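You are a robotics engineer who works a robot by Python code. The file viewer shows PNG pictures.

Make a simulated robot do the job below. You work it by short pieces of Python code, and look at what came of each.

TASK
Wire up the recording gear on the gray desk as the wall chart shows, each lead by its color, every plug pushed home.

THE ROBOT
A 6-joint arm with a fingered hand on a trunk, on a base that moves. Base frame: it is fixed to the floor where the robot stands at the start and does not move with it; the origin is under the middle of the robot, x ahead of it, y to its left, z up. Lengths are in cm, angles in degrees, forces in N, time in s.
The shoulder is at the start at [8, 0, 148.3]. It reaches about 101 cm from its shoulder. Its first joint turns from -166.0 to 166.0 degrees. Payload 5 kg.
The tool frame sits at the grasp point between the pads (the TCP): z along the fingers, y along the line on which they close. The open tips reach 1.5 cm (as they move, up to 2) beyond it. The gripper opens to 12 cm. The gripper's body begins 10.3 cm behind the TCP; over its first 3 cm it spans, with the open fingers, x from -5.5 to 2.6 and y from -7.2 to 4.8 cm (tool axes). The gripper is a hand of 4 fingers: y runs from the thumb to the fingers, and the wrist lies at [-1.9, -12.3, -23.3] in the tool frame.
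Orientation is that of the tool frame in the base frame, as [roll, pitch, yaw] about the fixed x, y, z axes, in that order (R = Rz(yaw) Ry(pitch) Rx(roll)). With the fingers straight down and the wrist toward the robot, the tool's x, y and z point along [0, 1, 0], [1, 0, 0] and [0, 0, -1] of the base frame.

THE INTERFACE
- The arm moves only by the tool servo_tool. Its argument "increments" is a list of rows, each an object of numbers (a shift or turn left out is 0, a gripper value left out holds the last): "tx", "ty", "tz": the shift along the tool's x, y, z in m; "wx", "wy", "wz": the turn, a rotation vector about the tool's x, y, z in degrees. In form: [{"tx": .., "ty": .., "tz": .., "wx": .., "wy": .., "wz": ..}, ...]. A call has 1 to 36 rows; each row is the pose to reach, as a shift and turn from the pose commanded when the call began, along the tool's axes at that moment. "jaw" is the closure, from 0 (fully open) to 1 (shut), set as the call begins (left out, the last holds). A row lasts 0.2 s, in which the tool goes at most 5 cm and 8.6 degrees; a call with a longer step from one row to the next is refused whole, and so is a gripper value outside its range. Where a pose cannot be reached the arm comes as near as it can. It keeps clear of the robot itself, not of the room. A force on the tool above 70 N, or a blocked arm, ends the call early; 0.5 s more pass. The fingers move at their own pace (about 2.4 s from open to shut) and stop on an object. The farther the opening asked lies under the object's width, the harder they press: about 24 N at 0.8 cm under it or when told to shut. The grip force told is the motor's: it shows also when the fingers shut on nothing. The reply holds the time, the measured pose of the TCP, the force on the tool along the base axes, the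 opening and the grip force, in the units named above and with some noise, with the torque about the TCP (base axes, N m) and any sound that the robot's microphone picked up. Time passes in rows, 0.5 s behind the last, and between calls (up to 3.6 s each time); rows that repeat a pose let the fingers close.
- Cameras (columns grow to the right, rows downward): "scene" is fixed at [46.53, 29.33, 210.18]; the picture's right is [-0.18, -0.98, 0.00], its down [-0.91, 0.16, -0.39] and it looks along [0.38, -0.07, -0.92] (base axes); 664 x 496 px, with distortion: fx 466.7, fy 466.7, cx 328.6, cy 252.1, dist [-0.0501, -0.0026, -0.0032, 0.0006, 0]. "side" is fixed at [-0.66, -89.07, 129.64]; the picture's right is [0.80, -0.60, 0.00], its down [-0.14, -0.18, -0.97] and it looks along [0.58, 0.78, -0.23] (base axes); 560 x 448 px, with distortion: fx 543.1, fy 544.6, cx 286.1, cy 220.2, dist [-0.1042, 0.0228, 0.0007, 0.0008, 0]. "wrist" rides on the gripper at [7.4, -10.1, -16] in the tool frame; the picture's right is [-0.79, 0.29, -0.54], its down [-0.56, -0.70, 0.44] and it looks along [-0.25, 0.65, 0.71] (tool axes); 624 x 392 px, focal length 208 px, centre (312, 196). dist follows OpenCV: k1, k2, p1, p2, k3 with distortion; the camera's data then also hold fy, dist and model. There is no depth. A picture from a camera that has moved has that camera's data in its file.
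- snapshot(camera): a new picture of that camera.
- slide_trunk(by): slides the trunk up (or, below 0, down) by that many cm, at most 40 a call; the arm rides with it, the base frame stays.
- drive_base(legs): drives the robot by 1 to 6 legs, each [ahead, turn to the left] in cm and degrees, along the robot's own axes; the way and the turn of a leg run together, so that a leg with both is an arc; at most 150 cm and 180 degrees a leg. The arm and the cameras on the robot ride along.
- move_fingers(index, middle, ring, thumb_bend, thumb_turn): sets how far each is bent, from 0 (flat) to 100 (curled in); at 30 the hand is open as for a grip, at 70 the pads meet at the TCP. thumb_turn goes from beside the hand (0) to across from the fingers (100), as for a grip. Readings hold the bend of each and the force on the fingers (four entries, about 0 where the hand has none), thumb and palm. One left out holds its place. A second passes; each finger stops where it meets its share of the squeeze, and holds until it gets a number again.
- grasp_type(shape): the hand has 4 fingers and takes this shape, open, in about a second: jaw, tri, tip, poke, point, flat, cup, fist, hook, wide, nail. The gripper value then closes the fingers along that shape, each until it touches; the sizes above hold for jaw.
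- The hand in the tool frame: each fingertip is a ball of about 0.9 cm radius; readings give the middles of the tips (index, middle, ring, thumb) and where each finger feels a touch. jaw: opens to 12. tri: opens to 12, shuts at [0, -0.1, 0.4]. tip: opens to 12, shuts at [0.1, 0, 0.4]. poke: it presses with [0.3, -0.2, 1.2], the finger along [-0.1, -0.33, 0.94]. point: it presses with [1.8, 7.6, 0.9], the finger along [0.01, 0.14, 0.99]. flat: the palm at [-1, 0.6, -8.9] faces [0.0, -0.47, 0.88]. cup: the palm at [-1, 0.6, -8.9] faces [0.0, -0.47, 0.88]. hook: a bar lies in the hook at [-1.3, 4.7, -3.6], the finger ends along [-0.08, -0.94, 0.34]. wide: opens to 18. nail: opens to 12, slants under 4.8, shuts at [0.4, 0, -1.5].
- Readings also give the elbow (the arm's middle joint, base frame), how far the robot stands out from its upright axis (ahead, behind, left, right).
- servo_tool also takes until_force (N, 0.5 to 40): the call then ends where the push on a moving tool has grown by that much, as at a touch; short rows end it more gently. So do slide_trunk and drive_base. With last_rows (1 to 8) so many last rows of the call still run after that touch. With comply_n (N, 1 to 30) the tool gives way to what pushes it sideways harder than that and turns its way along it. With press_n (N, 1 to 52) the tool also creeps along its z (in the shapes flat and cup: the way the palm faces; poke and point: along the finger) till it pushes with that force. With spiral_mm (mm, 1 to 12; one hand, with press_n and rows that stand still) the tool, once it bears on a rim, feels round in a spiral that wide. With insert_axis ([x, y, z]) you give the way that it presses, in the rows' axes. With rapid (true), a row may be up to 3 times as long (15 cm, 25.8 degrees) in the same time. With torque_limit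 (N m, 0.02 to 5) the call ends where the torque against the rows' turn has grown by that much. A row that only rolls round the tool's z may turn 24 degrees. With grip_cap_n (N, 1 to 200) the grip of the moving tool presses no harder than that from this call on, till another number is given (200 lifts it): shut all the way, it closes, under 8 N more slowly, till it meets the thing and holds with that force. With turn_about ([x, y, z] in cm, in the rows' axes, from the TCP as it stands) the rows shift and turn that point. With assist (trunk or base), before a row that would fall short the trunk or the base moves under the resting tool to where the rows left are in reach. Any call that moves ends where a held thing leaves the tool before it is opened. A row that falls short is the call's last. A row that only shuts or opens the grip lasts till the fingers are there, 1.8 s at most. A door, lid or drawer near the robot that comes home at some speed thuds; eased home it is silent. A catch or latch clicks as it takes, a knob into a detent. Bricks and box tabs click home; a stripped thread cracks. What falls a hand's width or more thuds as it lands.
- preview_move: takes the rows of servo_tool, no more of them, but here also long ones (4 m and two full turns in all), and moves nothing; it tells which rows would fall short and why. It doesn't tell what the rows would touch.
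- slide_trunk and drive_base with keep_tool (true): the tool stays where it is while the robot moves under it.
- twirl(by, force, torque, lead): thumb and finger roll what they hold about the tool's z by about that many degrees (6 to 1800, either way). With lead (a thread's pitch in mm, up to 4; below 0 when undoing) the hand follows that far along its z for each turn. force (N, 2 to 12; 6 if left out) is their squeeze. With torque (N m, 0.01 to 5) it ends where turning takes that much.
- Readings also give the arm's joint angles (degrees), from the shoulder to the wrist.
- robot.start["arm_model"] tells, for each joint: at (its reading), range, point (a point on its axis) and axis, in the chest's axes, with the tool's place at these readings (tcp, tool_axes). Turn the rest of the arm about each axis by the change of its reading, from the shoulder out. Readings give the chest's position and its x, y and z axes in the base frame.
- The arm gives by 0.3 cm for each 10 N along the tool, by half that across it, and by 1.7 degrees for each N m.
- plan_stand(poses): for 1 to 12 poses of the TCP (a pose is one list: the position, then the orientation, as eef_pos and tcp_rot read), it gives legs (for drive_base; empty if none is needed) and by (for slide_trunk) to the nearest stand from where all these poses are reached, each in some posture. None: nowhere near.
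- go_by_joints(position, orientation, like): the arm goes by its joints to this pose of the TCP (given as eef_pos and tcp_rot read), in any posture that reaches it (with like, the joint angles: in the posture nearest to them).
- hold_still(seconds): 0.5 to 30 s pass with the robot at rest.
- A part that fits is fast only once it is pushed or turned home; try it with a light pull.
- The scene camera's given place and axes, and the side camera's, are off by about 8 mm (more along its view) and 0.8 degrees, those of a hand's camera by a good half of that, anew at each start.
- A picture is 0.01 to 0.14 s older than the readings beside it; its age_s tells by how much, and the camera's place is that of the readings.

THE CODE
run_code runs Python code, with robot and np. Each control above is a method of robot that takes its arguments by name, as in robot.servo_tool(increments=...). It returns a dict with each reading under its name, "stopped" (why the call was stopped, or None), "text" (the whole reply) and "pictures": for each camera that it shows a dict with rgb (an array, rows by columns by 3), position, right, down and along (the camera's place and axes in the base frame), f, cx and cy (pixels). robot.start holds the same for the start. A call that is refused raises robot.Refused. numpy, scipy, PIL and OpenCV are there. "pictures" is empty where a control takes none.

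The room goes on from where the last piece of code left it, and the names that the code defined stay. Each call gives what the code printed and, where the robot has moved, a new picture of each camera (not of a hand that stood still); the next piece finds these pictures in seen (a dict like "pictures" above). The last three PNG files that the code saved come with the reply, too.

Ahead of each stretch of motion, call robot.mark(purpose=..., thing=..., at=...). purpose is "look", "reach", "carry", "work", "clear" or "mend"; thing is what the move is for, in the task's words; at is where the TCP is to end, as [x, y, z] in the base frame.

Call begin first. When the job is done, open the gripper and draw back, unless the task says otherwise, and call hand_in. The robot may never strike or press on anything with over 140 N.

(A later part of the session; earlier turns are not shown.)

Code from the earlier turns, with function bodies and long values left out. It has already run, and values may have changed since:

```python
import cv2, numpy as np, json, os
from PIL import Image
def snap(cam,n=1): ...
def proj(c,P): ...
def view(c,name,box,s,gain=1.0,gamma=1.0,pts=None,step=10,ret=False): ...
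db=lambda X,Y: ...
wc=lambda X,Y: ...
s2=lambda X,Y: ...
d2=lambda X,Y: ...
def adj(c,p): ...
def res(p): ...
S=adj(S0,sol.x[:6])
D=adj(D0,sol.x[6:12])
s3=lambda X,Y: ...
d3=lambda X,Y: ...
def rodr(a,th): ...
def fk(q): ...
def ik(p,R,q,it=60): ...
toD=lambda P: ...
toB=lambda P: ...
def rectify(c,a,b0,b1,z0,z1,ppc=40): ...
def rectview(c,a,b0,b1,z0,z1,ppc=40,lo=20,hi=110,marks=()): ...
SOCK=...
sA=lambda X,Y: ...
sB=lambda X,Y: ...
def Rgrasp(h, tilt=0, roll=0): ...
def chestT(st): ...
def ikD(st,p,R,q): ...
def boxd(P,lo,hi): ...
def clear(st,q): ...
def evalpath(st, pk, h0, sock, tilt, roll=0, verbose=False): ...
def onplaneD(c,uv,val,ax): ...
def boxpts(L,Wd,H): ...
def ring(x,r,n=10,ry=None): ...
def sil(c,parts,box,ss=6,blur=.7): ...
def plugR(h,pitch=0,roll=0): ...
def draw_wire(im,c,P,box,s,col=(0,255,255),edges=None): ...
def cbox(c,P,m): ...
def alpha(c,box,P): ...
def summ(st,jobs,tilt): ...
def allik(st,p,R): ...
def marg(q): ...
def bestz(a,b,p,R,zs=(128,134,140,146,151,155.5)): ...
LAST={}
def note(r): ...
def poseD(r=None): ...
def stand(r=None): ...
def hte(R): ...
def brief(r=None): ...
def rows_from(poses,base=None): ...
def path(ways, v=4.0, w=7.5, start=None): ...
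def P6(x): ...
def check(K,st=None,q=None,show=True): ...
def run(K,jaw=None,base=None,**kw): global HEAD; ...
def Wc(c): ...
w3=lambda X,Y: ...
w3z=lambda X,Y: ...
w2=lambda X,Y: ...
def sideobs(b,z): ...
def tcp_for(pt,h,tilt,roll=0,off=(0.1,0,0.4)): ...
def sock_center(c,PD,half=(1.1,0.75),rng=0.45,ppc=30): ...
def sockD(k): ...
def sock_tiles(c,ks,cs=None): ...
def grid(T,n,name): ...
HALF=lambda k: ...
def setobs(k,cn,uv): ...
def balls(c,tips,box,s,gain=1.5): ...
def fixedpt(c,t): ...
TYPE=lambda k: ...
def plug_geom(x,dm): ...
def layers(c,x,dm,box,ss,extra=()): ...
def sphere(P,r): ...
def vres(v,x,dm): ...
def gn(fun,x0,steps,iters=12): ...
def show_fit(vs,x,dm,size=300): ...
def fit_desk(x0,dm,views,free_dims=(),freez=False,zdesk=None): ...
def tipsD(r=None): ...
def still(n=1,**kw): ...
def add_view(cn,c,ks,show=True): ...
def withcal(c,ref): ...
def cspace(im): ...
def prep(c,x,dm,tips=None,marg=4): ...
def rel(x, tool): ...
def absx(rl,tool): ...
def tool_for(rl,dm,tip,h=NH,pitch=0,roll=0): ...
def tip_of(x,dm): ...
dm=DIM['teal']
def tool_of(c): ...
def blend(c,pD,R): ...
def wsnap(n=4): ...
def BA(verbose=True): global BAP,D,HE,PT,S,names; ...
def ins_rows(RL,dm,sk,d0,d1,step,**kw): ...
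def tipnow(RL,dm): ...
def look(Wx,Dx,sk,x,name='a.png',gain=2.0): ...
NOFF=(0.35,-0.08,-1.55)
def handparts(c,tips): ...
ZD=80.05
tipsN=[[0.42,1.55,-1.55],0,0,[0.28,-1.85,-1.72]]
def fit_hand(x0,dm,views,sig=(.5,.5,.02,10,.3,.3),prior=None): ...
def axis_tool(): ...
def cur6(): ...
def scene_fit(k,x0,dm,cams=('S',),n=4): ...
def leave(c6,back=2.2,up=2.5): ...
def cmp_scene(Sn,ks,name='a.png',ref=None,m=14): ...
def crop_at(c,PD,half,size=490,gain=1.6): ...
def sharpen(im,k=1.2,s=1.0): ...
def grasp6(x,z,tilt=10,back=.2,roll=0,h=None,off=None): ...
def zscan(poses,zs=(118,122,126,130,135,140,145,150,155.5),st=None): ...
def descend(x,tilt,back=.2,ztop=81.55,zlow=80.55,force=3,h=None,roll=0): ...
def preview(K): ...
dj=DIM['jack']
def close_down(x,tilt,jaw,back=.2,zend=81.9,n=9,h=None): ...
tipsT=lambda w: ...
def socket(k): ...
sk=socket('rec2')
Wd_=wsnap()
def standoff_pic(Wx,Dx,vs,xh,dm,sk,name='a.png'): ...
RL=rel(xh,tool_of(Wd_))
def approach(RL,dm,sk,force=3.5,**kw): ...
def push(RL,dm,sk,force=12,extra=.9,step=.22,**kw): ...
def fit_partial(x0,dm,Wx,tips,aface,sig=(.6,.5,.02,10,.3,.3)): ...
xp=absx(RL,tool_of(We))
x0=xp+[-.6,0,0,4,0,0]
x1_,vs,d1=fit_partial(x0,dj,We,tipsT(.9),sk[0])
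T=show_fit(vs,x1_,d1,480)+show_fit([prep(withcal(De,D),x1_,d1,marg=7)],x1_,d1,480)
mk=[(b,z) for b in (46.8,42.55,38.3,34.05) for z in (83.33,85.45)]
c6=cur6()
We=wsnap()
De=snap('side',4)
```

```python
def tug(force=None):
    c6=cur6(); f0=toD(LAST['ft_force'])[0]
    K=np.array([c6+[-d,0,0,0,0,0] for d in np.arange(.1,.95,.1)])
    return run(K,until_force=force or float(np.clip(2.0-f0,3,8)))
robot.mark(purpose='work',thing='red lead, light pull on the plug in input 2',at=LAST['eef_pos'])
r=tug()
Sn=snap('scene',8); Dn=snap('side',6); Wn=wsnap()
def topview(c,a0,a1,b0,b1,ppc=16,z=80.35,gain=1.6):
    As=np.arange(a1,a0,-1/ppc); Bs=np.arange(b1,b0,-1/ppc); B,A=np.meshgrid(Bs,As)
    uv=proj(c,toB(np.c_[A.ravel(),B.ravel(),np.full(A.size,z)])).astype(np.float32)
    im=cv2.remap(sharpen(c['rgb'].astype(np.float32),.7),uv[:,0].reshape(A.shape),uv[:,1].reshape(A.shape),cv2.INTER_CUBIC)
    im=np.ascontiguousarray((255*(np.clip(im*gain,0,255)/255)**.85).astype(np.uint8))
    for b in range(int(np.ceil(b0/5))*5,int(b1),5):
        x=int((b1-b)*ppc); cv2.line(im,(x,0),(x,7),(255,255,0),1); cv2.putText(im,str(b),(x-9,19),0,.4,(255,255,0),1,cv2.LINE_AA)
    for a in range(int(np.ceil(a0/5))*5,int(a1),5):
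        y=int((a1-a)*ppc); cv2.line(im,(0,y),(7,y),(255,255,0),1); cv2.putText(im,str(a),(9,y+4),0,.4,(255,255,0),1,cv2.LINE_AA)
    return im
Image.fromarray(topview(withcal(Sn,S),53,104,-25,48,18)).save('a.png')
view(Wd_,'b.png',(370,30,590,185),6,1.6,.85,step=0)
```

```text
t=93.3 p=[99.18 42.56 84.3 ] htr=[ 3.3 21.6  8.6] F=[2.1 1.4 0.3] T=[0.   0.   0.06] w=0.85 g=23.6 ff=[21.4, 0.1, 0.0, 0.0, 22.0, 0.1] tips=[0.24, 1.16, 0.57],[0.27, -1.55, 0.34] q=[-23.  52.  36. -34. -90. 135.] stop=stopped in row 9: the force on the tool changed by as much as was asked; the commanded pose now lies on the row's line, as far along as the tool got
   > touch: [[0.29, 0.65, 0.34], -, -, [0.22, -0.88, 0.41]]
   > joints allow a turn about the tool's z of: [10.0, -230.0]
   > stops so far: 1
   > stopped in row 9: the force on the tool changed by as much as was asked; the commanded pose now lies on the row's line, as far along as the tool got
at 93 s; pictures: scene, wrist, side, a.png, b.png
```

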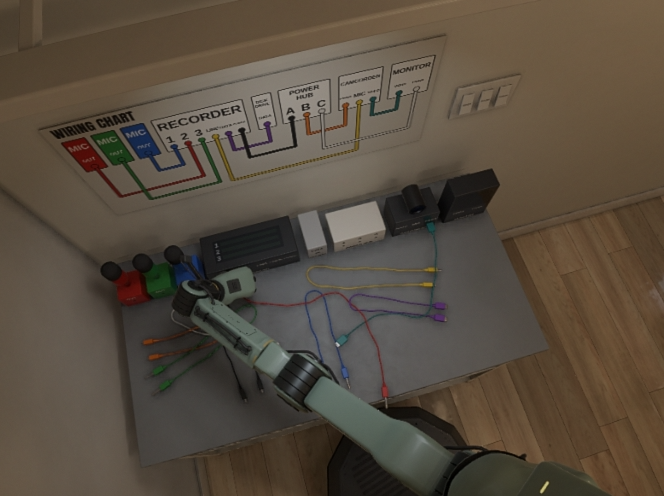

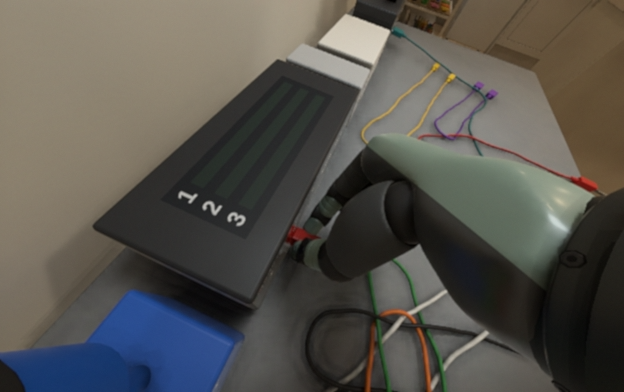

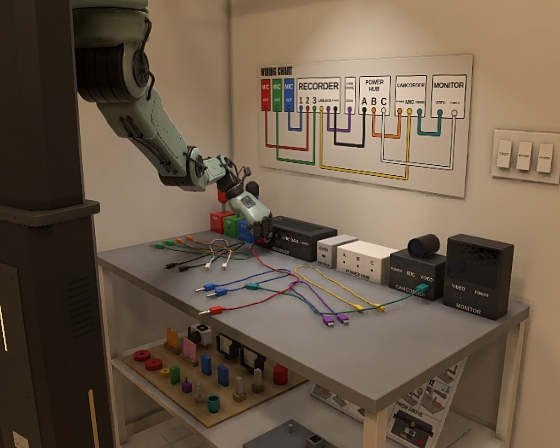

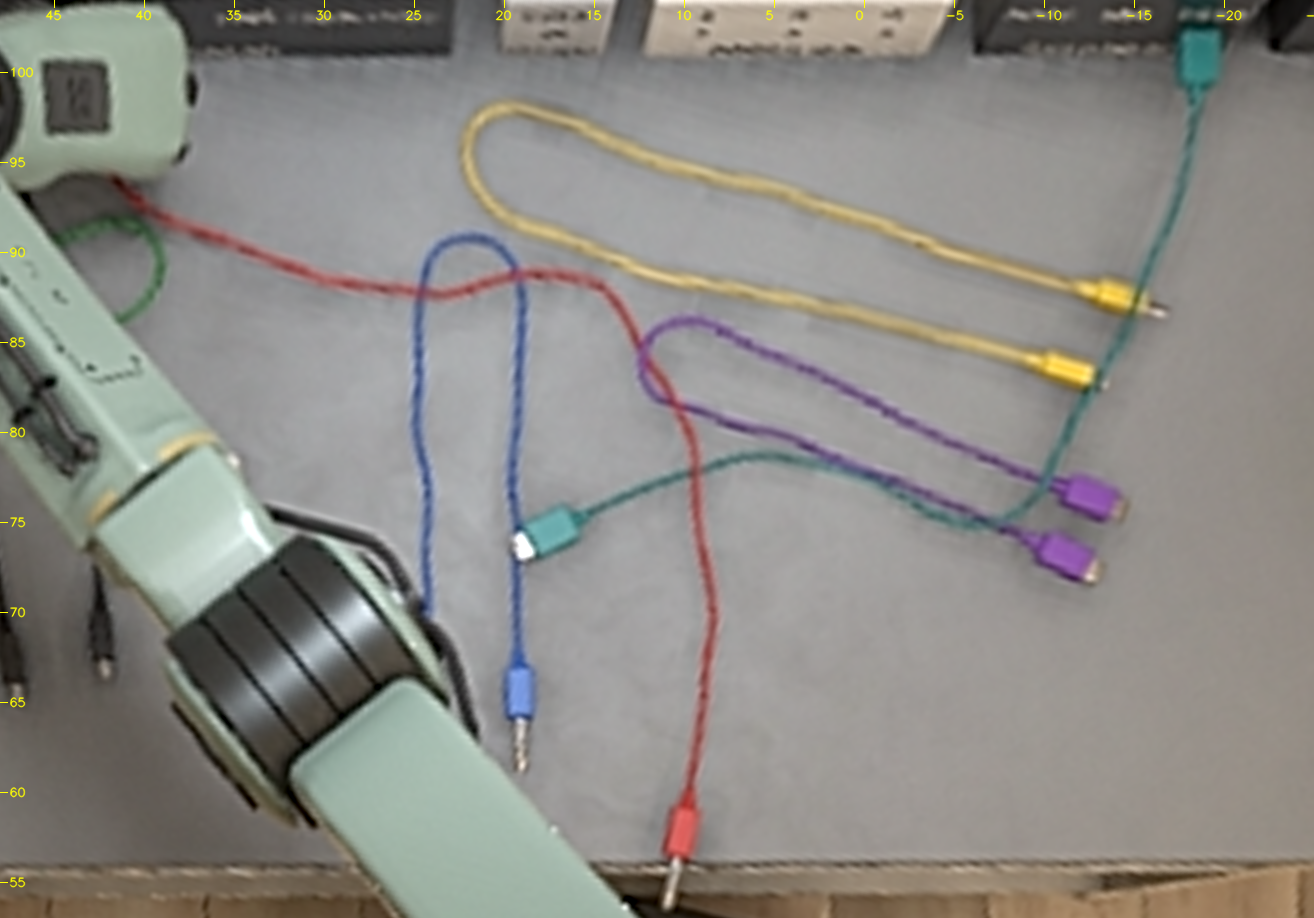

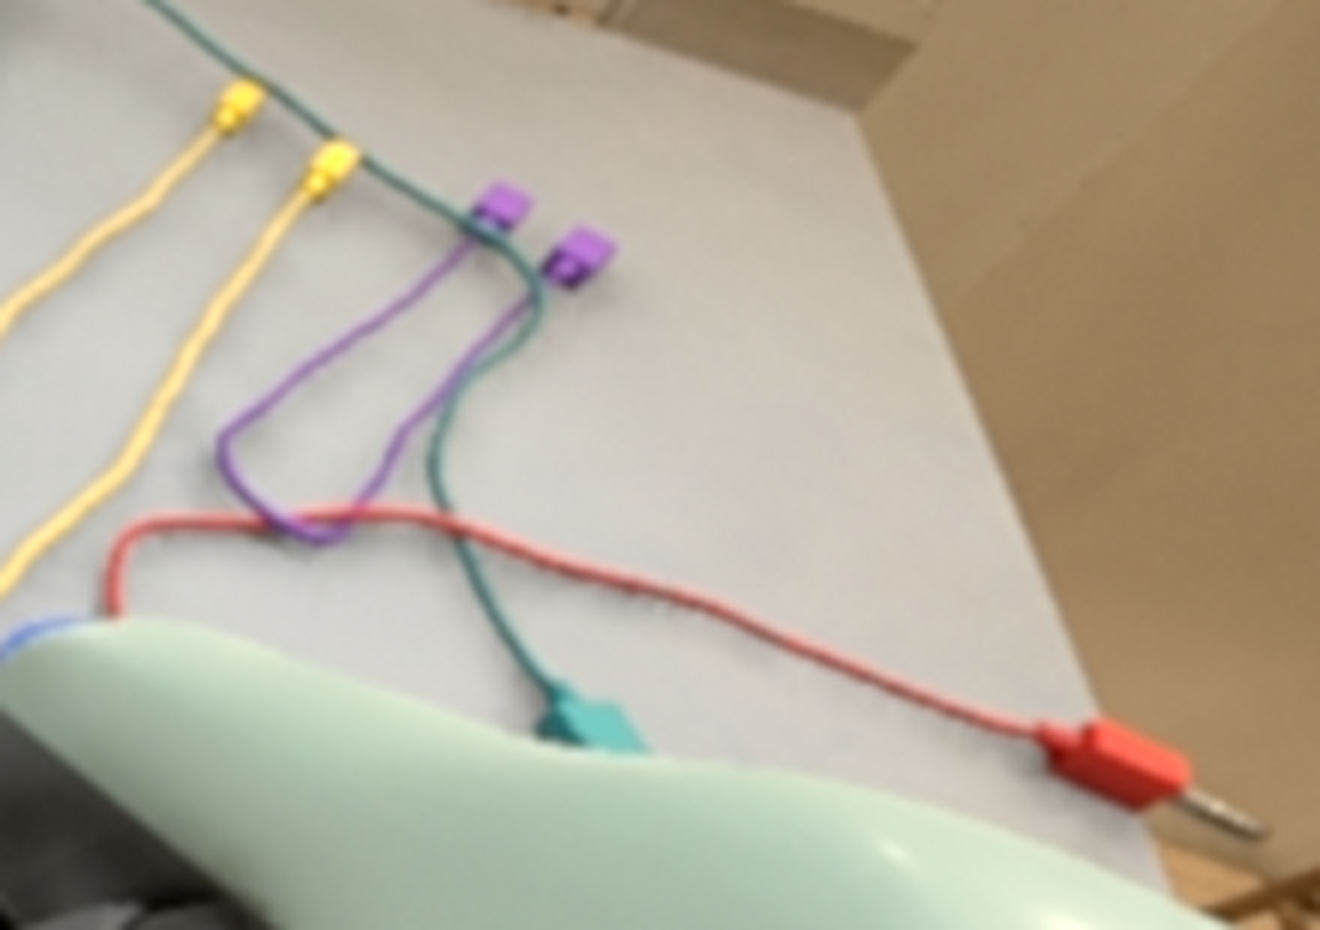

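```python
xr2,_,vs=fit_desk([57.9,10.1,80.7,171,0,0],dj,[(Wd_,None),(withcal(Sn,S),None),(withcal(Dn,D),None)],zdesk=ZD); print(xr2.round(2)); grid(show_fit(vs,xr2,dj,250),3,'a.png')
zscan([('r2 t22',grasp6(xr2,81.2,22)),('r2 t15',grasp6(xr2,81.2,15)),('park',grasp6(np.array([85,32.5,0,90]),81.3,22)),('t2',grasp6(np.array([74.3,17.2,0,118]),81,10,off=NOFF)),('monV',np.r_[tcp_for([99.5,-26.6,83.8],0,12,0,NOFF),0,12,0])],zs=(130,134,138,142,146,150,155))
```

```text
[ 57.74  10.36  80.68 169.38   0.     0.  ]
r2 t22 130:-- 134:-- 138:-- 142:-- 146:-- 150:5/13 155:12/13
r2 t15 130:-- 134:-- 138:-- 142:-- 146:3/14 150:9/14 155:16/14
park 130:25/9 134:30/12 138:35/13 142:41/13 146:48/13 150:56/13 155:57/13
t2 130:13/12 134:18/12 138:24/12 142:30/12 146:37/12 150:44/12 155:55/12
monV 130:35/4 134:41/4 138:40/4 142:30/4 146:13/4 150:-- 155:--
at 93 s; pictures: a.png
```

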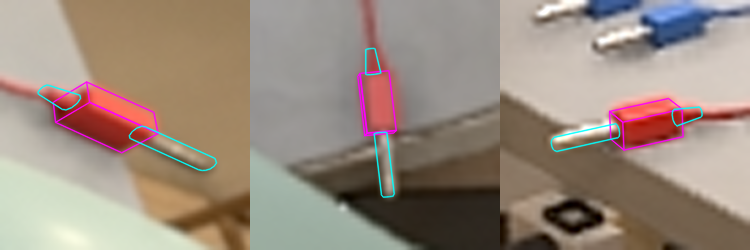

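```python
def release(jaw,back=2.6,up=2.2,nst=3):
    c6=cur6(); K=np.vstack([[c6]*nst,path([c6+[-.7,0,.5,0,0,0],c6+[-back,0,up,0,0,0]],v=1.5,w=5)]); return K
robot.mark(purpose='clear',thing='red lead, let go of the plug in input 2',at=toB(cur6()[:3]+[-3,0,3]).round(1).tolist())
r=run(release(.78,3,3),jaw=.78)
G=grasp6(xr2,81.2,17)
robot.mark(purpose='reach',thing='red lead, second plug',at=toB(G[:3]).round(1).tolist())
r=note(robot.slide_trunk(by=19)); brief(); print(stand())
K=path([[76,22,96,85,18,3],G+[1,.5,4,-6,0,0],G+[0,0,1.0,0,0,0]],v=4,w=8); check(K); preview(K)
```

```text
t=96.3 p=[96.04 42.5  87.4 ] htr=[ 3.3 21.7  8.7] F=[ 0.2 -0.6 -0.3] T=[-0.02 -0.01 -0.01] w=2.66 g=0.1 ff=[0.0, 0.0, 0.0, 0.1, 0.1, 0.0] tips=[0.2, 2.21, 0.5],[0.02, -2.26, 0.22] q=[ -24.   45.   54.  -35. -100.  130.] stop=None
   > joints allow a turn about the tool's z of: [40.0, -280.0]
   > stops so far: 1
t=99.0 p=[ 96.05  42.57 106.33] htr=[ 3.2 21.6  8.6] F=[-0.1  0.   0. ] T=[ 0.02 -0.   -0.02] w=2.66 g=0.0 ff=[0.0, 0.0, 0.0, 0.1, 0.1, 0.1] tips=[0.2, 2.21, 0.5],[0.02, -2.26, 0.22] q=[ -24.   45.   54.  -35. -101.  130.] stop=None
   > stops so far: 1
(np.float64(27.295642268974678), np.float64(6.235728756461663), np.float64(15.731082363101189), np.float64(153.39))
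rows 23 maxerr 0.0 margins [126.  51.  30. 124.  10.  48.] clear 14.4 qend [  37.   -8.   90.   34. -104.  -93.]
preview: every row is in reach
fingertips at the last pose, as now bent (base frame): [[56.7, 18.0, 82.3], [59.4, 15.2, 87.8], [61.7, 14.5, 88.0], [56.4, 13.5, 82.4]]
at 99 s; pictures: scene, wrist, side
```

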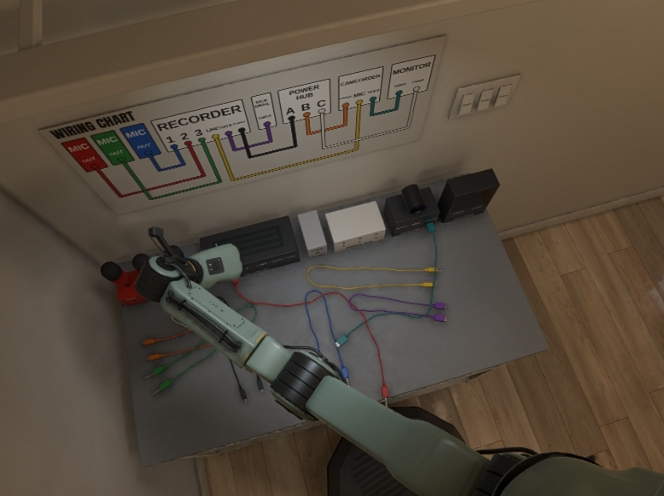

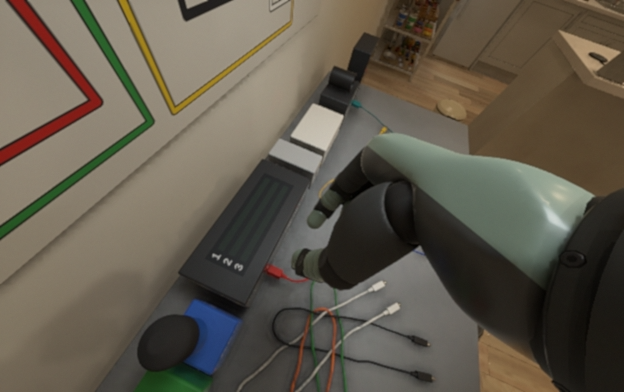

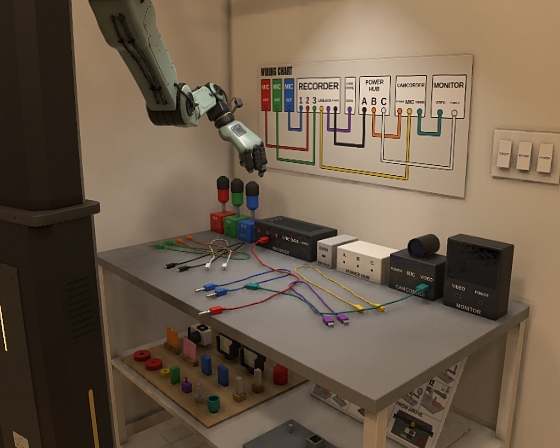

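```python
Wtop=wsnap()
K=path([[76,22,96,85,18,3],G+[1,.5,4.5,-6,0,0],G+[0,0,1.2,0,0,0]],v=4,w=8)
r=run(K)
def tips_now():
    w=LAST['gripper_width']
    return tipsT(w) if LAST['shape']=='tip' else [[.42,w/2+.9,-1.5],0,0,[.3,-w/2-1.05,-1.68]]
def refit(x,dm,name='a.png',size=300):
    Wx=wsnap(); xn,_,vs=fit_desk(x,dm,[(Wx,tips_now())],zdesk=ZD); print('refit',xn.round(2),'moved',(xn-x)[[0,1,3]].round(2))
    if name: grid(show_fit(vs,xn,dm,size),1,name)
    return xn,Wx
xn,Wx=refit(xr2,dj)
if np.linalg.norm((xn-xr2)[:2])<.6:
    xr2=xn
    r=descend(xr2,17,back=.3,ztop=81.75,zlow=80.75)
    r=still(2,jaw=1.0,press_n=3)
    c6=cur6(); B=grasp6(np.array([85,32.5,0,92]),81.3,17); B[2]=c6[2]+.2
    K=path([c6+[.3,0,2.2,-2,0,0],[68,22,88,135,17,0],[80,33,86.5,102,17,0],B+[-.3,0,1.2,1,0,0],B],v=3,w=7); check(K); preview(K)
```

```text
t=104.1 p=[58.01 10.48 82.96] htr=[169.5  17.   -0.4] F=[-1.  -0.2  0.4] T=[-0.01  0.01 -0.03] w=2.66 g=0.1 ff=[0.1, 0.1, 0.1, 0.0, 0.0, 0.0] tips=[0.2, 2.21, 0.5],[0.02, -2.26, 0.22] q=[  38.   -8.   91.   34. -105.  -93.] stop=None
   > joints allow a turn about the tool's z of: [30.0, -20.0]
   > stops so far: 1
refit [ 57.6   10.22  80.68 168.18   0.     0.  ] moved [-0.14 -0.15 -1.2 ]
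t=106.2 p=[57.95 10.03 81.65] htr=[168.   17.1   0.3] F=[0.6 0.  0.4] T=[-0.03  0.02  0.02] w=2.67 g=0.2 ff=[0.0, 0.0, 0.0, 0.0, 0.9, 0.0] tips=[0.2, 2.21, 0.5],[0.02, -2.26, 0.22] q=[  38.   -8.   88.   34. -102.  -94.] stop=stopped in row 8: the force on the tool changed by as much as was asked; the commanded pose now lies on the row's line, as far along as the tool got
   > touch: [-, -, -, [-0.64, -2.44, 1.4]]
   > joints allow a turn about the tool's z of: [30.0, -30.0]
   > stops so far: 1
   > stopped in row 8: the force on the tool changed by as much as was asked; the commanded pose now lies on the row's line, as far along as the tool got
t=108.5 p=[57.99 10.12 81.53] htr=[168.   17.1   0.4] F=[ 0.1 -1.1  2.6] T=[-0.08  0.01 -0.01] w=1.02 g=24.1 ff=[20.8, 0.1, 0.1, 0.0, 23.8, 0.1] tips=[0.27, 1.17, 0.56],[-0.06, -1.58, 0.34] q=[  38.   -7.   88.   34. -102.  -94.] stop=None
   > mean force: [-0.12, -0.85, 3.34]
   > touch: [[0.26, 0.58, 0.5], -, -, [-0.02, -0.99, 0.37]]
   > joints allow a turn about the tool's z of: [30.0, -30.0]
   > stops so far: 1
rows 16 maxerr 0.0 margins [126.  55.  45. 124.  11.  81.] clear 13.6 qend [ -5.   6.  74.   2. -40.  23.]
preview: every row is in reach
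fingertips at the last pose, as now bent (base frame): [[82.9, 40.5, 81.2], [81.8, 36.9, 87.9], [81.9, 34.5, 88.1], [80.1, 39.8, 81.3]]
at 109 s; pictures: scene, wrist, side, a.png
```

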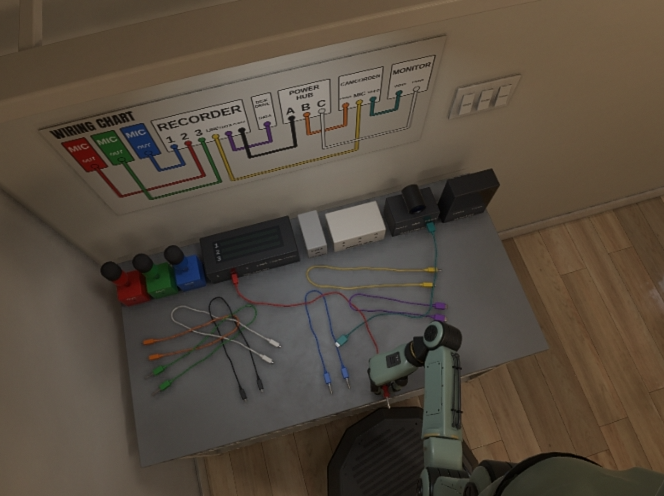

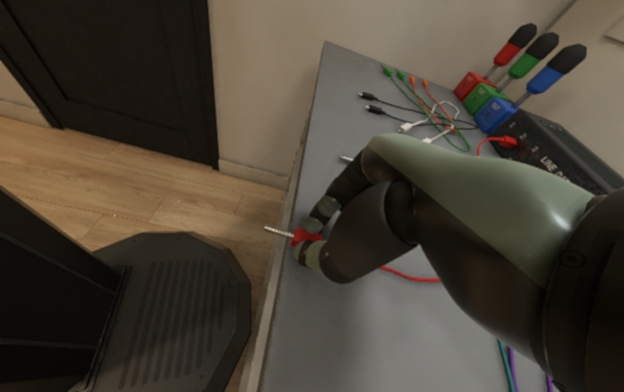

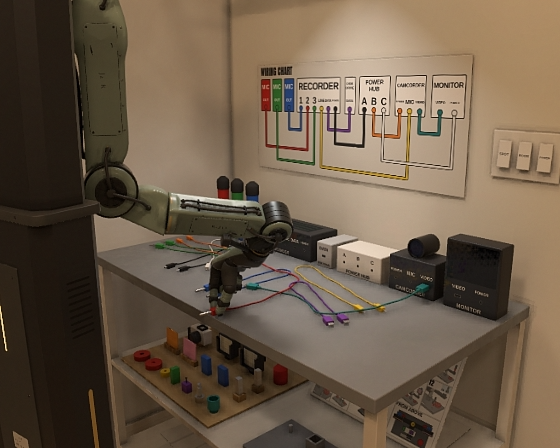

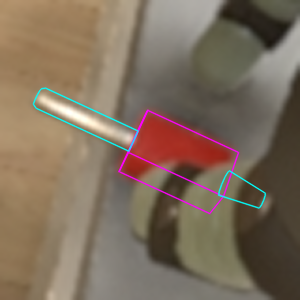

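```python
c6=cur6(); B=grasp6(np.array([85,32.5,0,92]),81.3,17); B[2]=c6[2]+.15
K=path([c6+[.6,0,2.5,-2,0,0],[67,19,92,140,17,0],[80,30,91,104,17,0],B+[-.3,0,1.5,1,0,0],B],v=3,w=7); check(K)
robot.mark(purpose='carry',thing='red lead, lift the second plug off the teal cord',at=toB(B[:3]).round(1).tolist())
r=run(K)
if not r['stopped']:
    c6=cur6(); K=np.vstack([[c6]*3,path([c6+[0,0,1.8,0,0,0],c6+[-5,-8,6,14,-3,0]],v=2.5,w=7)])
    robot.mark(purpose='clear',thing='red lead, second plug',at=toB(K[-1,:3]).round(1).tolist())
    r=run(K,jaw=.78)
Sn=snap('scene',6); Dn=snap('side',6); Wn=wsnap()
```

```text
rows 17 maxerr 0.0 margins [126.  56.  39. 124.  10.  81.] clear 13.5 qend [ -5.   6.  74.   2. -39.  23.]
t=112.4 p=[85.28 32.33 81.53] htr=[92.1 17.3  0. ] F=[1.1 0.5 2. ] T=[ 0.    0.01 -0.01] w=1.05 g=16.3 ff=[21.8, 0.1, 0.1, 0.0, 22.7, 0.0] tips=[0.27, 1.17, 0.56],[0.08, -1.55, 0.29] q=[ -5.   6.  72.   3. -39.  23.] stop=None
   > touch: [[0.18, 0.61, 0.44], -, -, [0.03, -0.97, 0.24]]
   > joints allow a turn about the tool's z of: [100.0, -80.0]
   > stops so far: 1
t=115.9 p=[79.96 24.2  87.54] htr=[106.   13.9   0. ] F=[ 0.2 -0.   0.4] T=[ 0.    0.02 -0.02] w=2.67 g=0.0 ff=[0.0, 0.0, 0.1, 0.1, 0.1, 0.1] tips=[0.06, 2.18, 0.45],[-0.04, -2.35, 0.26] q=[  7.  -3.  95.  19. -57.  -8.] stop=None
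   > joints allow a turn about the tool's z of: [170.0, -160.0]
   > stops so far: 1
at 116 s; pictures: scene, wrist, side
```

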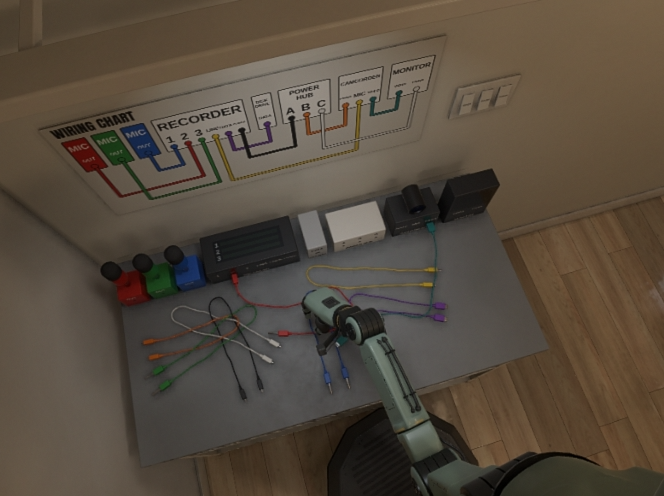

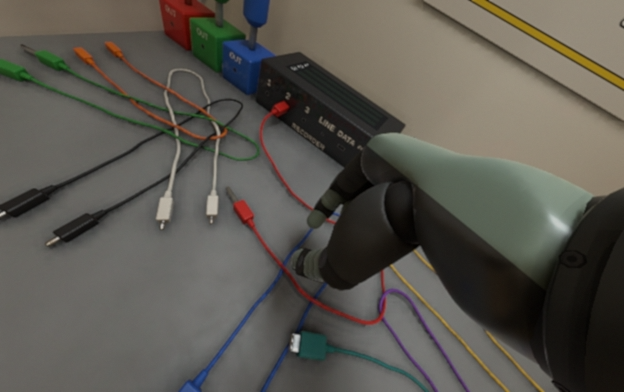

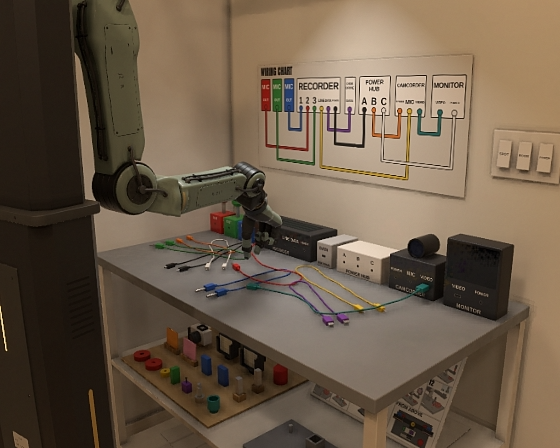

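```python
g0=onplaneD(Wc(Wn),[(312,346)],80.9,2)[0]; g1=onplaneD(Wc(Wn),[(292,342)],80.7,2)[0]
xt2,_,vs=fit_desk([g0[0],g0[1],80.5,np.degrees(np.arctan2(*(g1-g0)[1::-1])),0,0],dm,[(Wn,None)],zdesk=ZD); print(xt2.round(2))
Image.fromarray(topview(Wc(Wn),64,94,-2,42,24)).save('a.png')
t2=add_view('Wn',Wn,['micR','micG','micB','rec1','rec3','recL','recD']); grid(t2,7,'b.png')
```

```text
[ 74.3   17.58  80.51 116.31   0.     0.  ]
at 116 s; pictures: a.png, b.png
```

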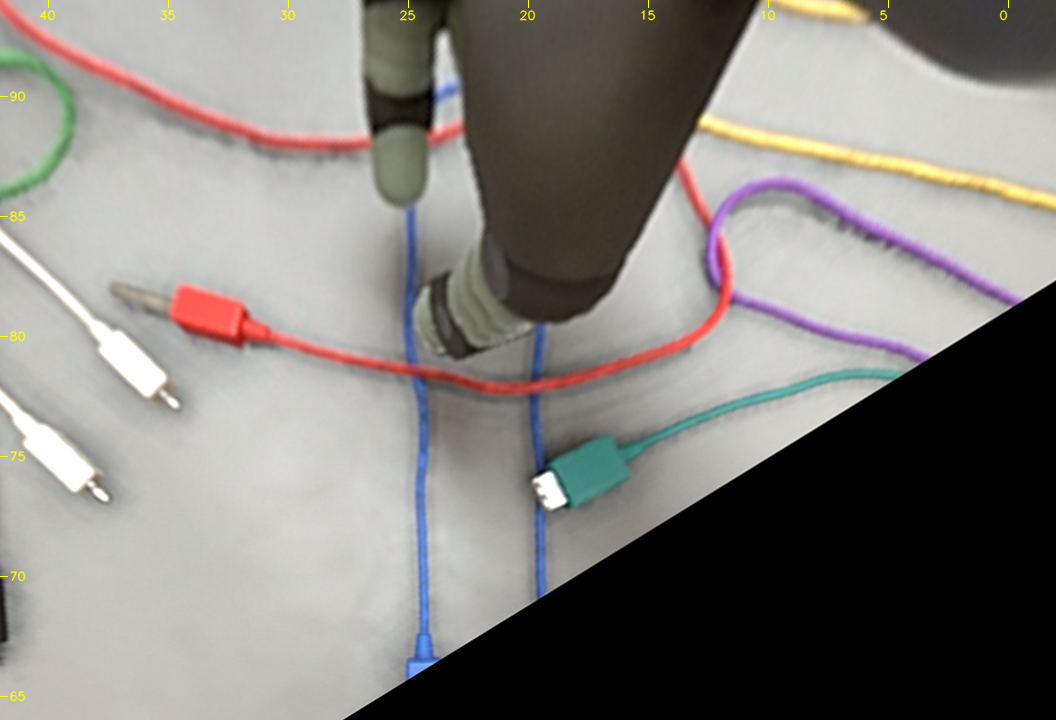

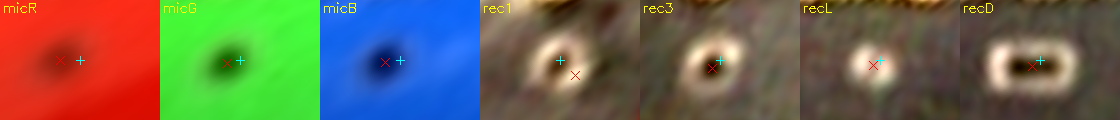

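```python
setobs('rec1','Wn',proj(Wc(Wn),toB(sockD('rec1')+[0,.04,-.03]))[0])
def sideb(k,b): setobs(k,'D',proj(D,toB([100.88,b,83.38]))[0])
BA()
hh=xt2[3]-12
G=grasp6(xt2,81,10,back=.45,h=hh,off=NOFF)
robot.mark(purpose='reach',thing='teal lead, second plug',at=toB(G[:3]).round(1).tolist())
K=path([G+[0,0,5.5,0,0,0]],v=3); check(K); preview(np.vstack([K,G]))
r=run(K)
r=note(robot.grasp_type(shape='nail'))
def close_down(x,tilt,jaw,back=.2,zend=81.9,n=9,h=None):
    c6=cur6(); B=grasp6(x,zend,tilt,back,h=h); B[3]+=360*np.round((c6[3]-B[3])/360)
    f=np.linspace(0,1,n+1)[1:]; fz=f**2*(3-2*f)*f**1.2; fo=np.minimum(1,f*1.6)
    K=np.array([c6+(B-c6)*np.array([o,o,z,o,o,o]) for o,z in zip(fo,fz)]); return run(K,jaw=jaw)
r=close_down(xt2,10,.73,back=.45,zend=82.3,h=hh,n=10)
r=descend(xt2,10,back=.45,h=hh,force=3.5)
Wx=wsnap(); look(Wx,None,xt2[:3],None)
```

```text
HE [ 0.15  0.29 -0.15 -0.06  0.17  0.06] sd [0.07 0.08 0.1  0.1  0.1  0.09] bottom z 80.14
S:0.23 D:0.36 W0:0.43 W2:0.23 W3:0.23 W4:0.14 W5:0.12 W7:0.11 Wb:0.05 Wc:0.06 Wn:0.12
hubA[100.9    9.37  83.41] hubB[100.91   4.37  83.41] hubC[100.91  -0.61  83.41] disk[100.87  17.37  83.41] micR[100.72  72.29  83.42] micG[100.75  63.82  83.41] micB[100.77  55.31  83.41] recP[100.86  25.56  83.41] recD[100.84  29.76  83.41] camP[100.95  -8.57  83.41] camM[101.01 -13.21  83.42] rec3[100.81  38.36  83.41] recL[100.83  33.96  83.41] rec1[100.79  47.21  83.42] sd [0.09 0.07 0.1 ]
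rows 5 maxerr 0.0 margins [148.  54.  47. 144.  59. 154.] clear 17.5 qend [ 16. -12. 100.  20. -55. -18.]
preview: every row is in reach
fingertips at the last pose, as now bent (base frame): [[74.7, 24.9, 79.0], [73.0, 21.9, 84.8], [73.3, 19.5, 85.4], [70.5, 23.3, 79.2]]
t=117.3 p=[74.55 17.07 85.08] htr=[104.5  10.3   0. ] F=[-0.2  1.2  0.2] T=[ 0.    0.01 -0.02] w=2.67 g=0.0 ff=[0.0, 0.0, 0.0, 0.0, 0.0, 0.0] tips=[0.06, 2.18, 0.45],[-0.04, -2.35, 0.26] q=[ 16. -12. 100.  21. -55. -19.] stop=None
   > joints allow a turn about the tool's z of: [140.0, -150.0]
   > stops so far: 1
t=122.7 p=[74.42 16.97 80.52] htr=[ 1.041e+02  1.000e+01 -1.000e-01] F=[ 0.2 -0.5 -0.3] T=[-0.   -0.04  0.01] w=3.25 g=0.0 ff=[0.0, 0.1, 0.1, 0.0, 0.1, 0.0] tips=[0.22, 2.51, -1.52],[0.3, -2.61, -1.66] q=[ 16. -11.  91.  22. -48. -21.] stop=None
   > joints allow a turn about the tool's z of: [180.0, -160.0]
   > stops so far: 1
t=124.8 p=[74.62 16.97 79.4 ] htr=[104.2   9.9  -0. ] F=[ 0.1 -0.1  1.4] T=[ 0.05 -0.03  0.02] w=3.25 g=0.1 ff=[0.0, 0.1, 0.1, 0.0, 0.3, 0.1] tips=[0.22, 2.51, -1.52],[0.3, -2.61, -1.66] q=[ 16. -10.  88.  23. -46. -22.] stop=stopped in row 7: the force on the tool changed by as much as was asked; the commanded pose now lies on the row's line, as far along as the tool got
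   > touch: [-, -, -, [-0.2, -1.87, -0.69]]
   > joints allow a turn about the tool's z of: [180.0, -150.0]
   > stops so far: 1
   > stopped in row 7: the force on the tool changed by as much as was asked; the commanded pose now lies on the row's line, as far along as the tool got
at 125 s; pictures: scene, wrist, side, a.png
```

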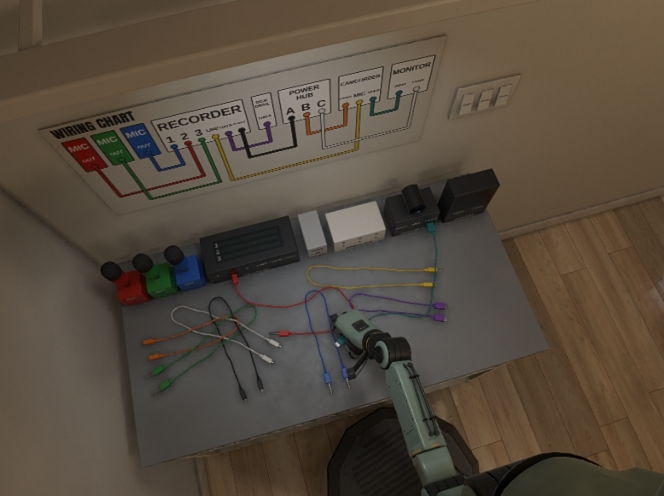

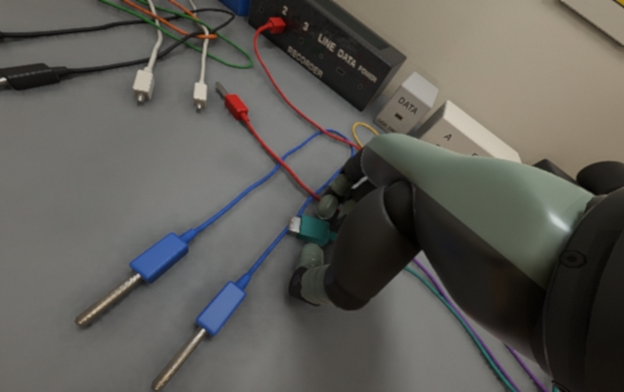

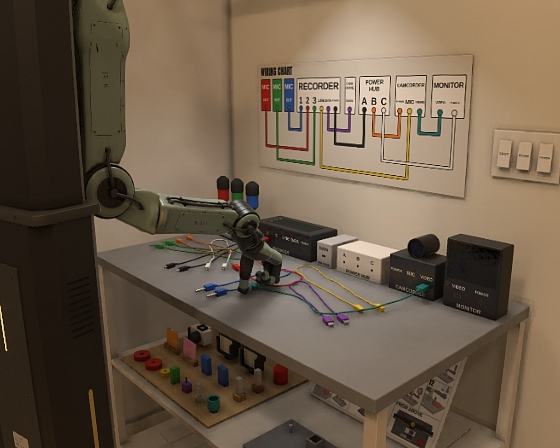

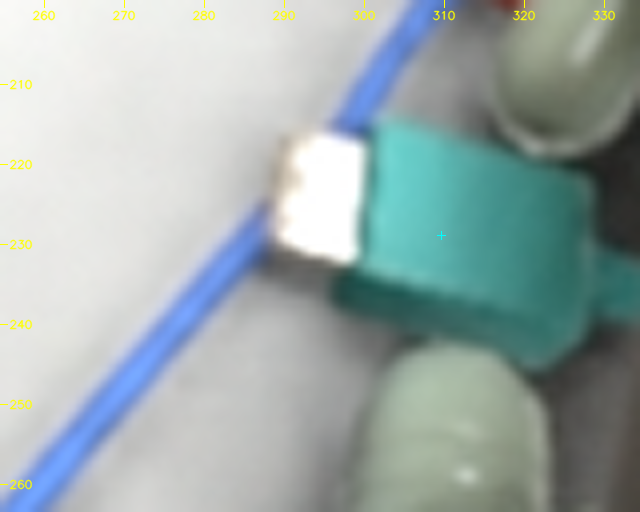

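```python
r=still(2,jaw=1.0,press_n=3)
Wx=wsnap(); pt,Rt=tool_of(Wx)
RLN=(np.array([0.62,-.15,-1.2]),Rgrasp(0,10).T@plugR(0))   # usual seat in the nail pinch
x0=absx(RLN,(pt,Rt)); x0[2]=ZD+dm[2]/2+.03
xh,vs,c=fit_hand(x0+[0,0,0,4,0,0],dm,[(Wx,tipsN)]); RL=rel(xh,(pt,Rt)); print(x0.round(2),xh.round(2),RL[0].round(2)); grid(show_fit(vs,xh,dm,300),1,'a.png')
sk=socket('monV'); sk[1]=-26.6; print(sk)
tg=tool_for(RL,dm,sk-[3,0,0]); print(tg.round(1))
c6=cur6()
K=path([c6+[0,-.3,2.2,-2,0,0],[71,2,91,70,10,0],[74,-24,97,30,10,0],[86,-31,96,8,10,0],tg+[0,0,11,0,0,0]],v=3.3,w=7); check(K); preview(K)
```

```text
t=126.7 p=[74.6  16.95 79.4 ] htr=[ 1.04e+02  9.80e+00 -1.00e-01] F=[ 0.  -1.   1.7] T=[ 0.05 -0.04 -0.02] w=1.55 g=24.4 ff=[18.5, 0.1, 0.1, 0.0, 18.4, 0.0] tips=[0.64, 1.59, -1.46],[0.41, -1.88, -1.68] q=[ 16. -10.  88.  23. -46. -22.] stop=None
   > mean force: [0.83, 0.16, 2.54]
   > touch: [[0.42, 0.98, -1.1], -, -, [0.92, -1.2, -1.29]]
   > joints allow a turn about the tool's z of: [180.0, -150.0]
   > stops so far: 1
[ 7.4320e+01  1.7410e+01  8.0540e+01  1.0423e+02 -3.0000e-02 -7.0000e-02] [ 7.422e+01  1.758e+01  8.053e+01  1.086e+02 -5.000e-02  5.000e-02] [ 0.77 -0.21 -1.02]
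[101.01028114 -26.6         83.33      ]
[ 95.3 -26.8  82.2  -4.1  10.   -0.1]
rows 24 maxerr 0.0 margins [107.  46.  29. 129.  45.  89.] clear 13.0 qend [ 38.  34.  52. -35. -68.  83.]
preview: would fall short: row 4, 5, 6, 7, 8, 9, 10, 11, 12, 13, 14, 15, 16, 17, 18 (row 4: the arm would meet the robot's body; short by 2.2 cm and 4.0 degrees; another posture of the arm reaches the last pose; with assist the robot looks for a place from which the rows are in reach)
fingertips at the last pose, as now bent (base frame): [[97.9, -19.0, 94.4], [95.3, -17.1, 99.4], [93.0, -16.9, 99.8], [97.5, -15.5, 94.6]]
at 127 s; pictures: scene, wrist, side, a.png
```

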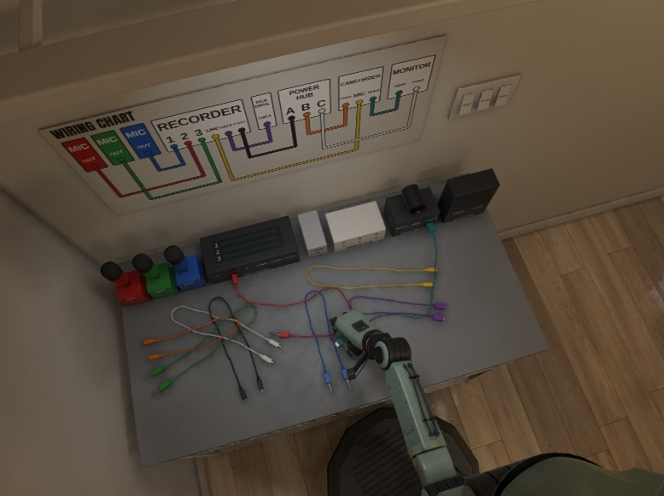

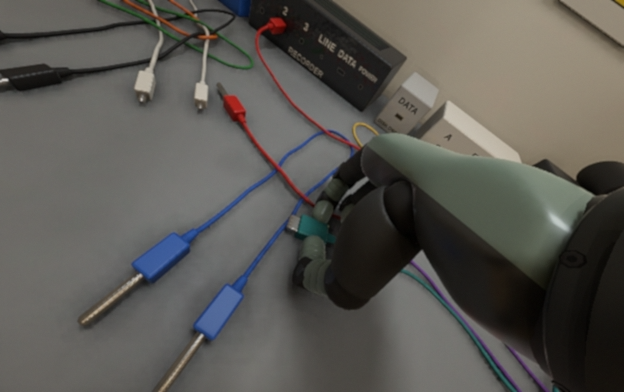

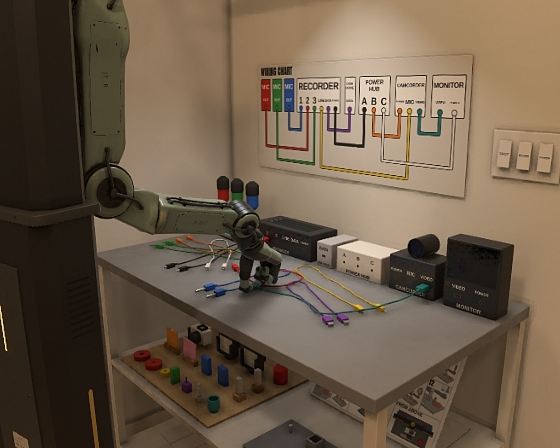

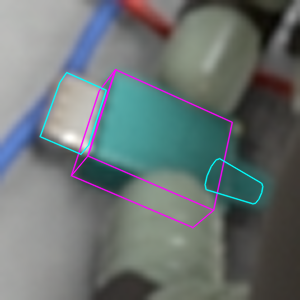

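```python
def go(K,**kw):
    e,mg,cl,_=check(K)
    idx=np.unique(np.linspace(0,len(K)-1,min(len(K),36)).round().astype(int))
    t=robot.preview_move(increments=rows_from([P6(x) for x in np.array(K)[idx]]))['text']
    if not t.startswith('every row') or cl<0: print('NOT RUN:',t[:330]); return None
    return run(K,**kw)
K=path([c6+[.5,-.3,2.2,-1,0,0],[80,4,89,78,10,0],[82,-20,96,36,10,0],[86,-31,96,10,10,0],tg+[0,0,11,0,0,0]],v=3.3,w=7)
robot.mark(purpose='carry',thing='teal lead, second plug, to monitor VIDEO',at=toB(tg[:3]).round(1).tolist())
r=go(K)
if r and not r['stopped']:
    r=note(robot.slide_trunk(by=-11)); brief()
    Wx=wsnap(); Dx=snap('side',4)
    xp=absx(RL,tool_of(Wx)); xh,vs,c=fit_hand(xp,dm,[(Wx,tipsN)]); print(xp.round(2),xh.round(2),c,'tip-sk',(tip_of(xh,dm)-sk).round(2))
    standoff_pic(Wx,Dx,vs,xh,dm,sk)
    Image.fromarray(np.hstack([rectview(Wc(Wx),101.03,-21,-38,80,88,42,25,120,marks=[(-26.6,83.33),(-26.6,85.45),(-32.55,83.33),(-32.55,85.45)]),rectview(D,101.03,-21,-38,80,88,42,15,70,marks=[(-26.6,83.38),(-26.6,85.5),(-32.55,83.38),(-32.55,85.5)])])).save('b.png')
```

```text
rows 22 maxerr 0.0 margins [114.  56.  41. 129.  46.  89.] clear 13.0 qend [ 38.  34.  52. -35. -68.  83.]
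t=131.9 p=[ 95.32 -26.51  92.72] htr=[-3.8  9.4 -0.2] F=[-0.1 -0.4  0.3] T=[ 0.02 -0.    0.02] w=1.35 g=24.1 ff=[20.0, 0.1, 0.1, 0.1, 20.2, 0.0] tips=[0.55, 1.57, -1.33],[0.24, -1.89, -1.7] q=[ 38.  34.  51. -35. -68.  84.] stop=None
   > touch: [[0.28, 0.96, -0.95], -, -, [0.34, -1.11, -1.16]]
   > joints allow a turn about the tool's z of: [20.0, -120.0]
   > stops so far: 1
t=133.8 p=[ 95.37 -26.57  81.71] htr=[-3.8  9.4 -0.1] F=[-0.  -0.2  0.2] T=[ 0.02 -0.02  0.  ] w=1.35 g=24.2 ff=[20.1, 0.1, 0.1, 0.1, 20.2, 0.1] tips=[0.55, 1.57, -1.33],[0.24, -1.89, -1.7] q=[ 38.  34.  50. -35. -67.  84.] stop=None
   > touch: [[0.18, 1.08, -0.99], -, -, [0.22, -1.11, -1.26]]
   > stops so far: 1
[ 95.91 -26.46  82.88   0.69  -0.38   0.17] [ 95.86 -26.45  82.87   2.04  -1.06   0.37] 1715.9466869432772 tip-sk [-3.    0.22 -0.5 ]
at 134 s; pictures: scene, wrist, side, a.png, b.png
```

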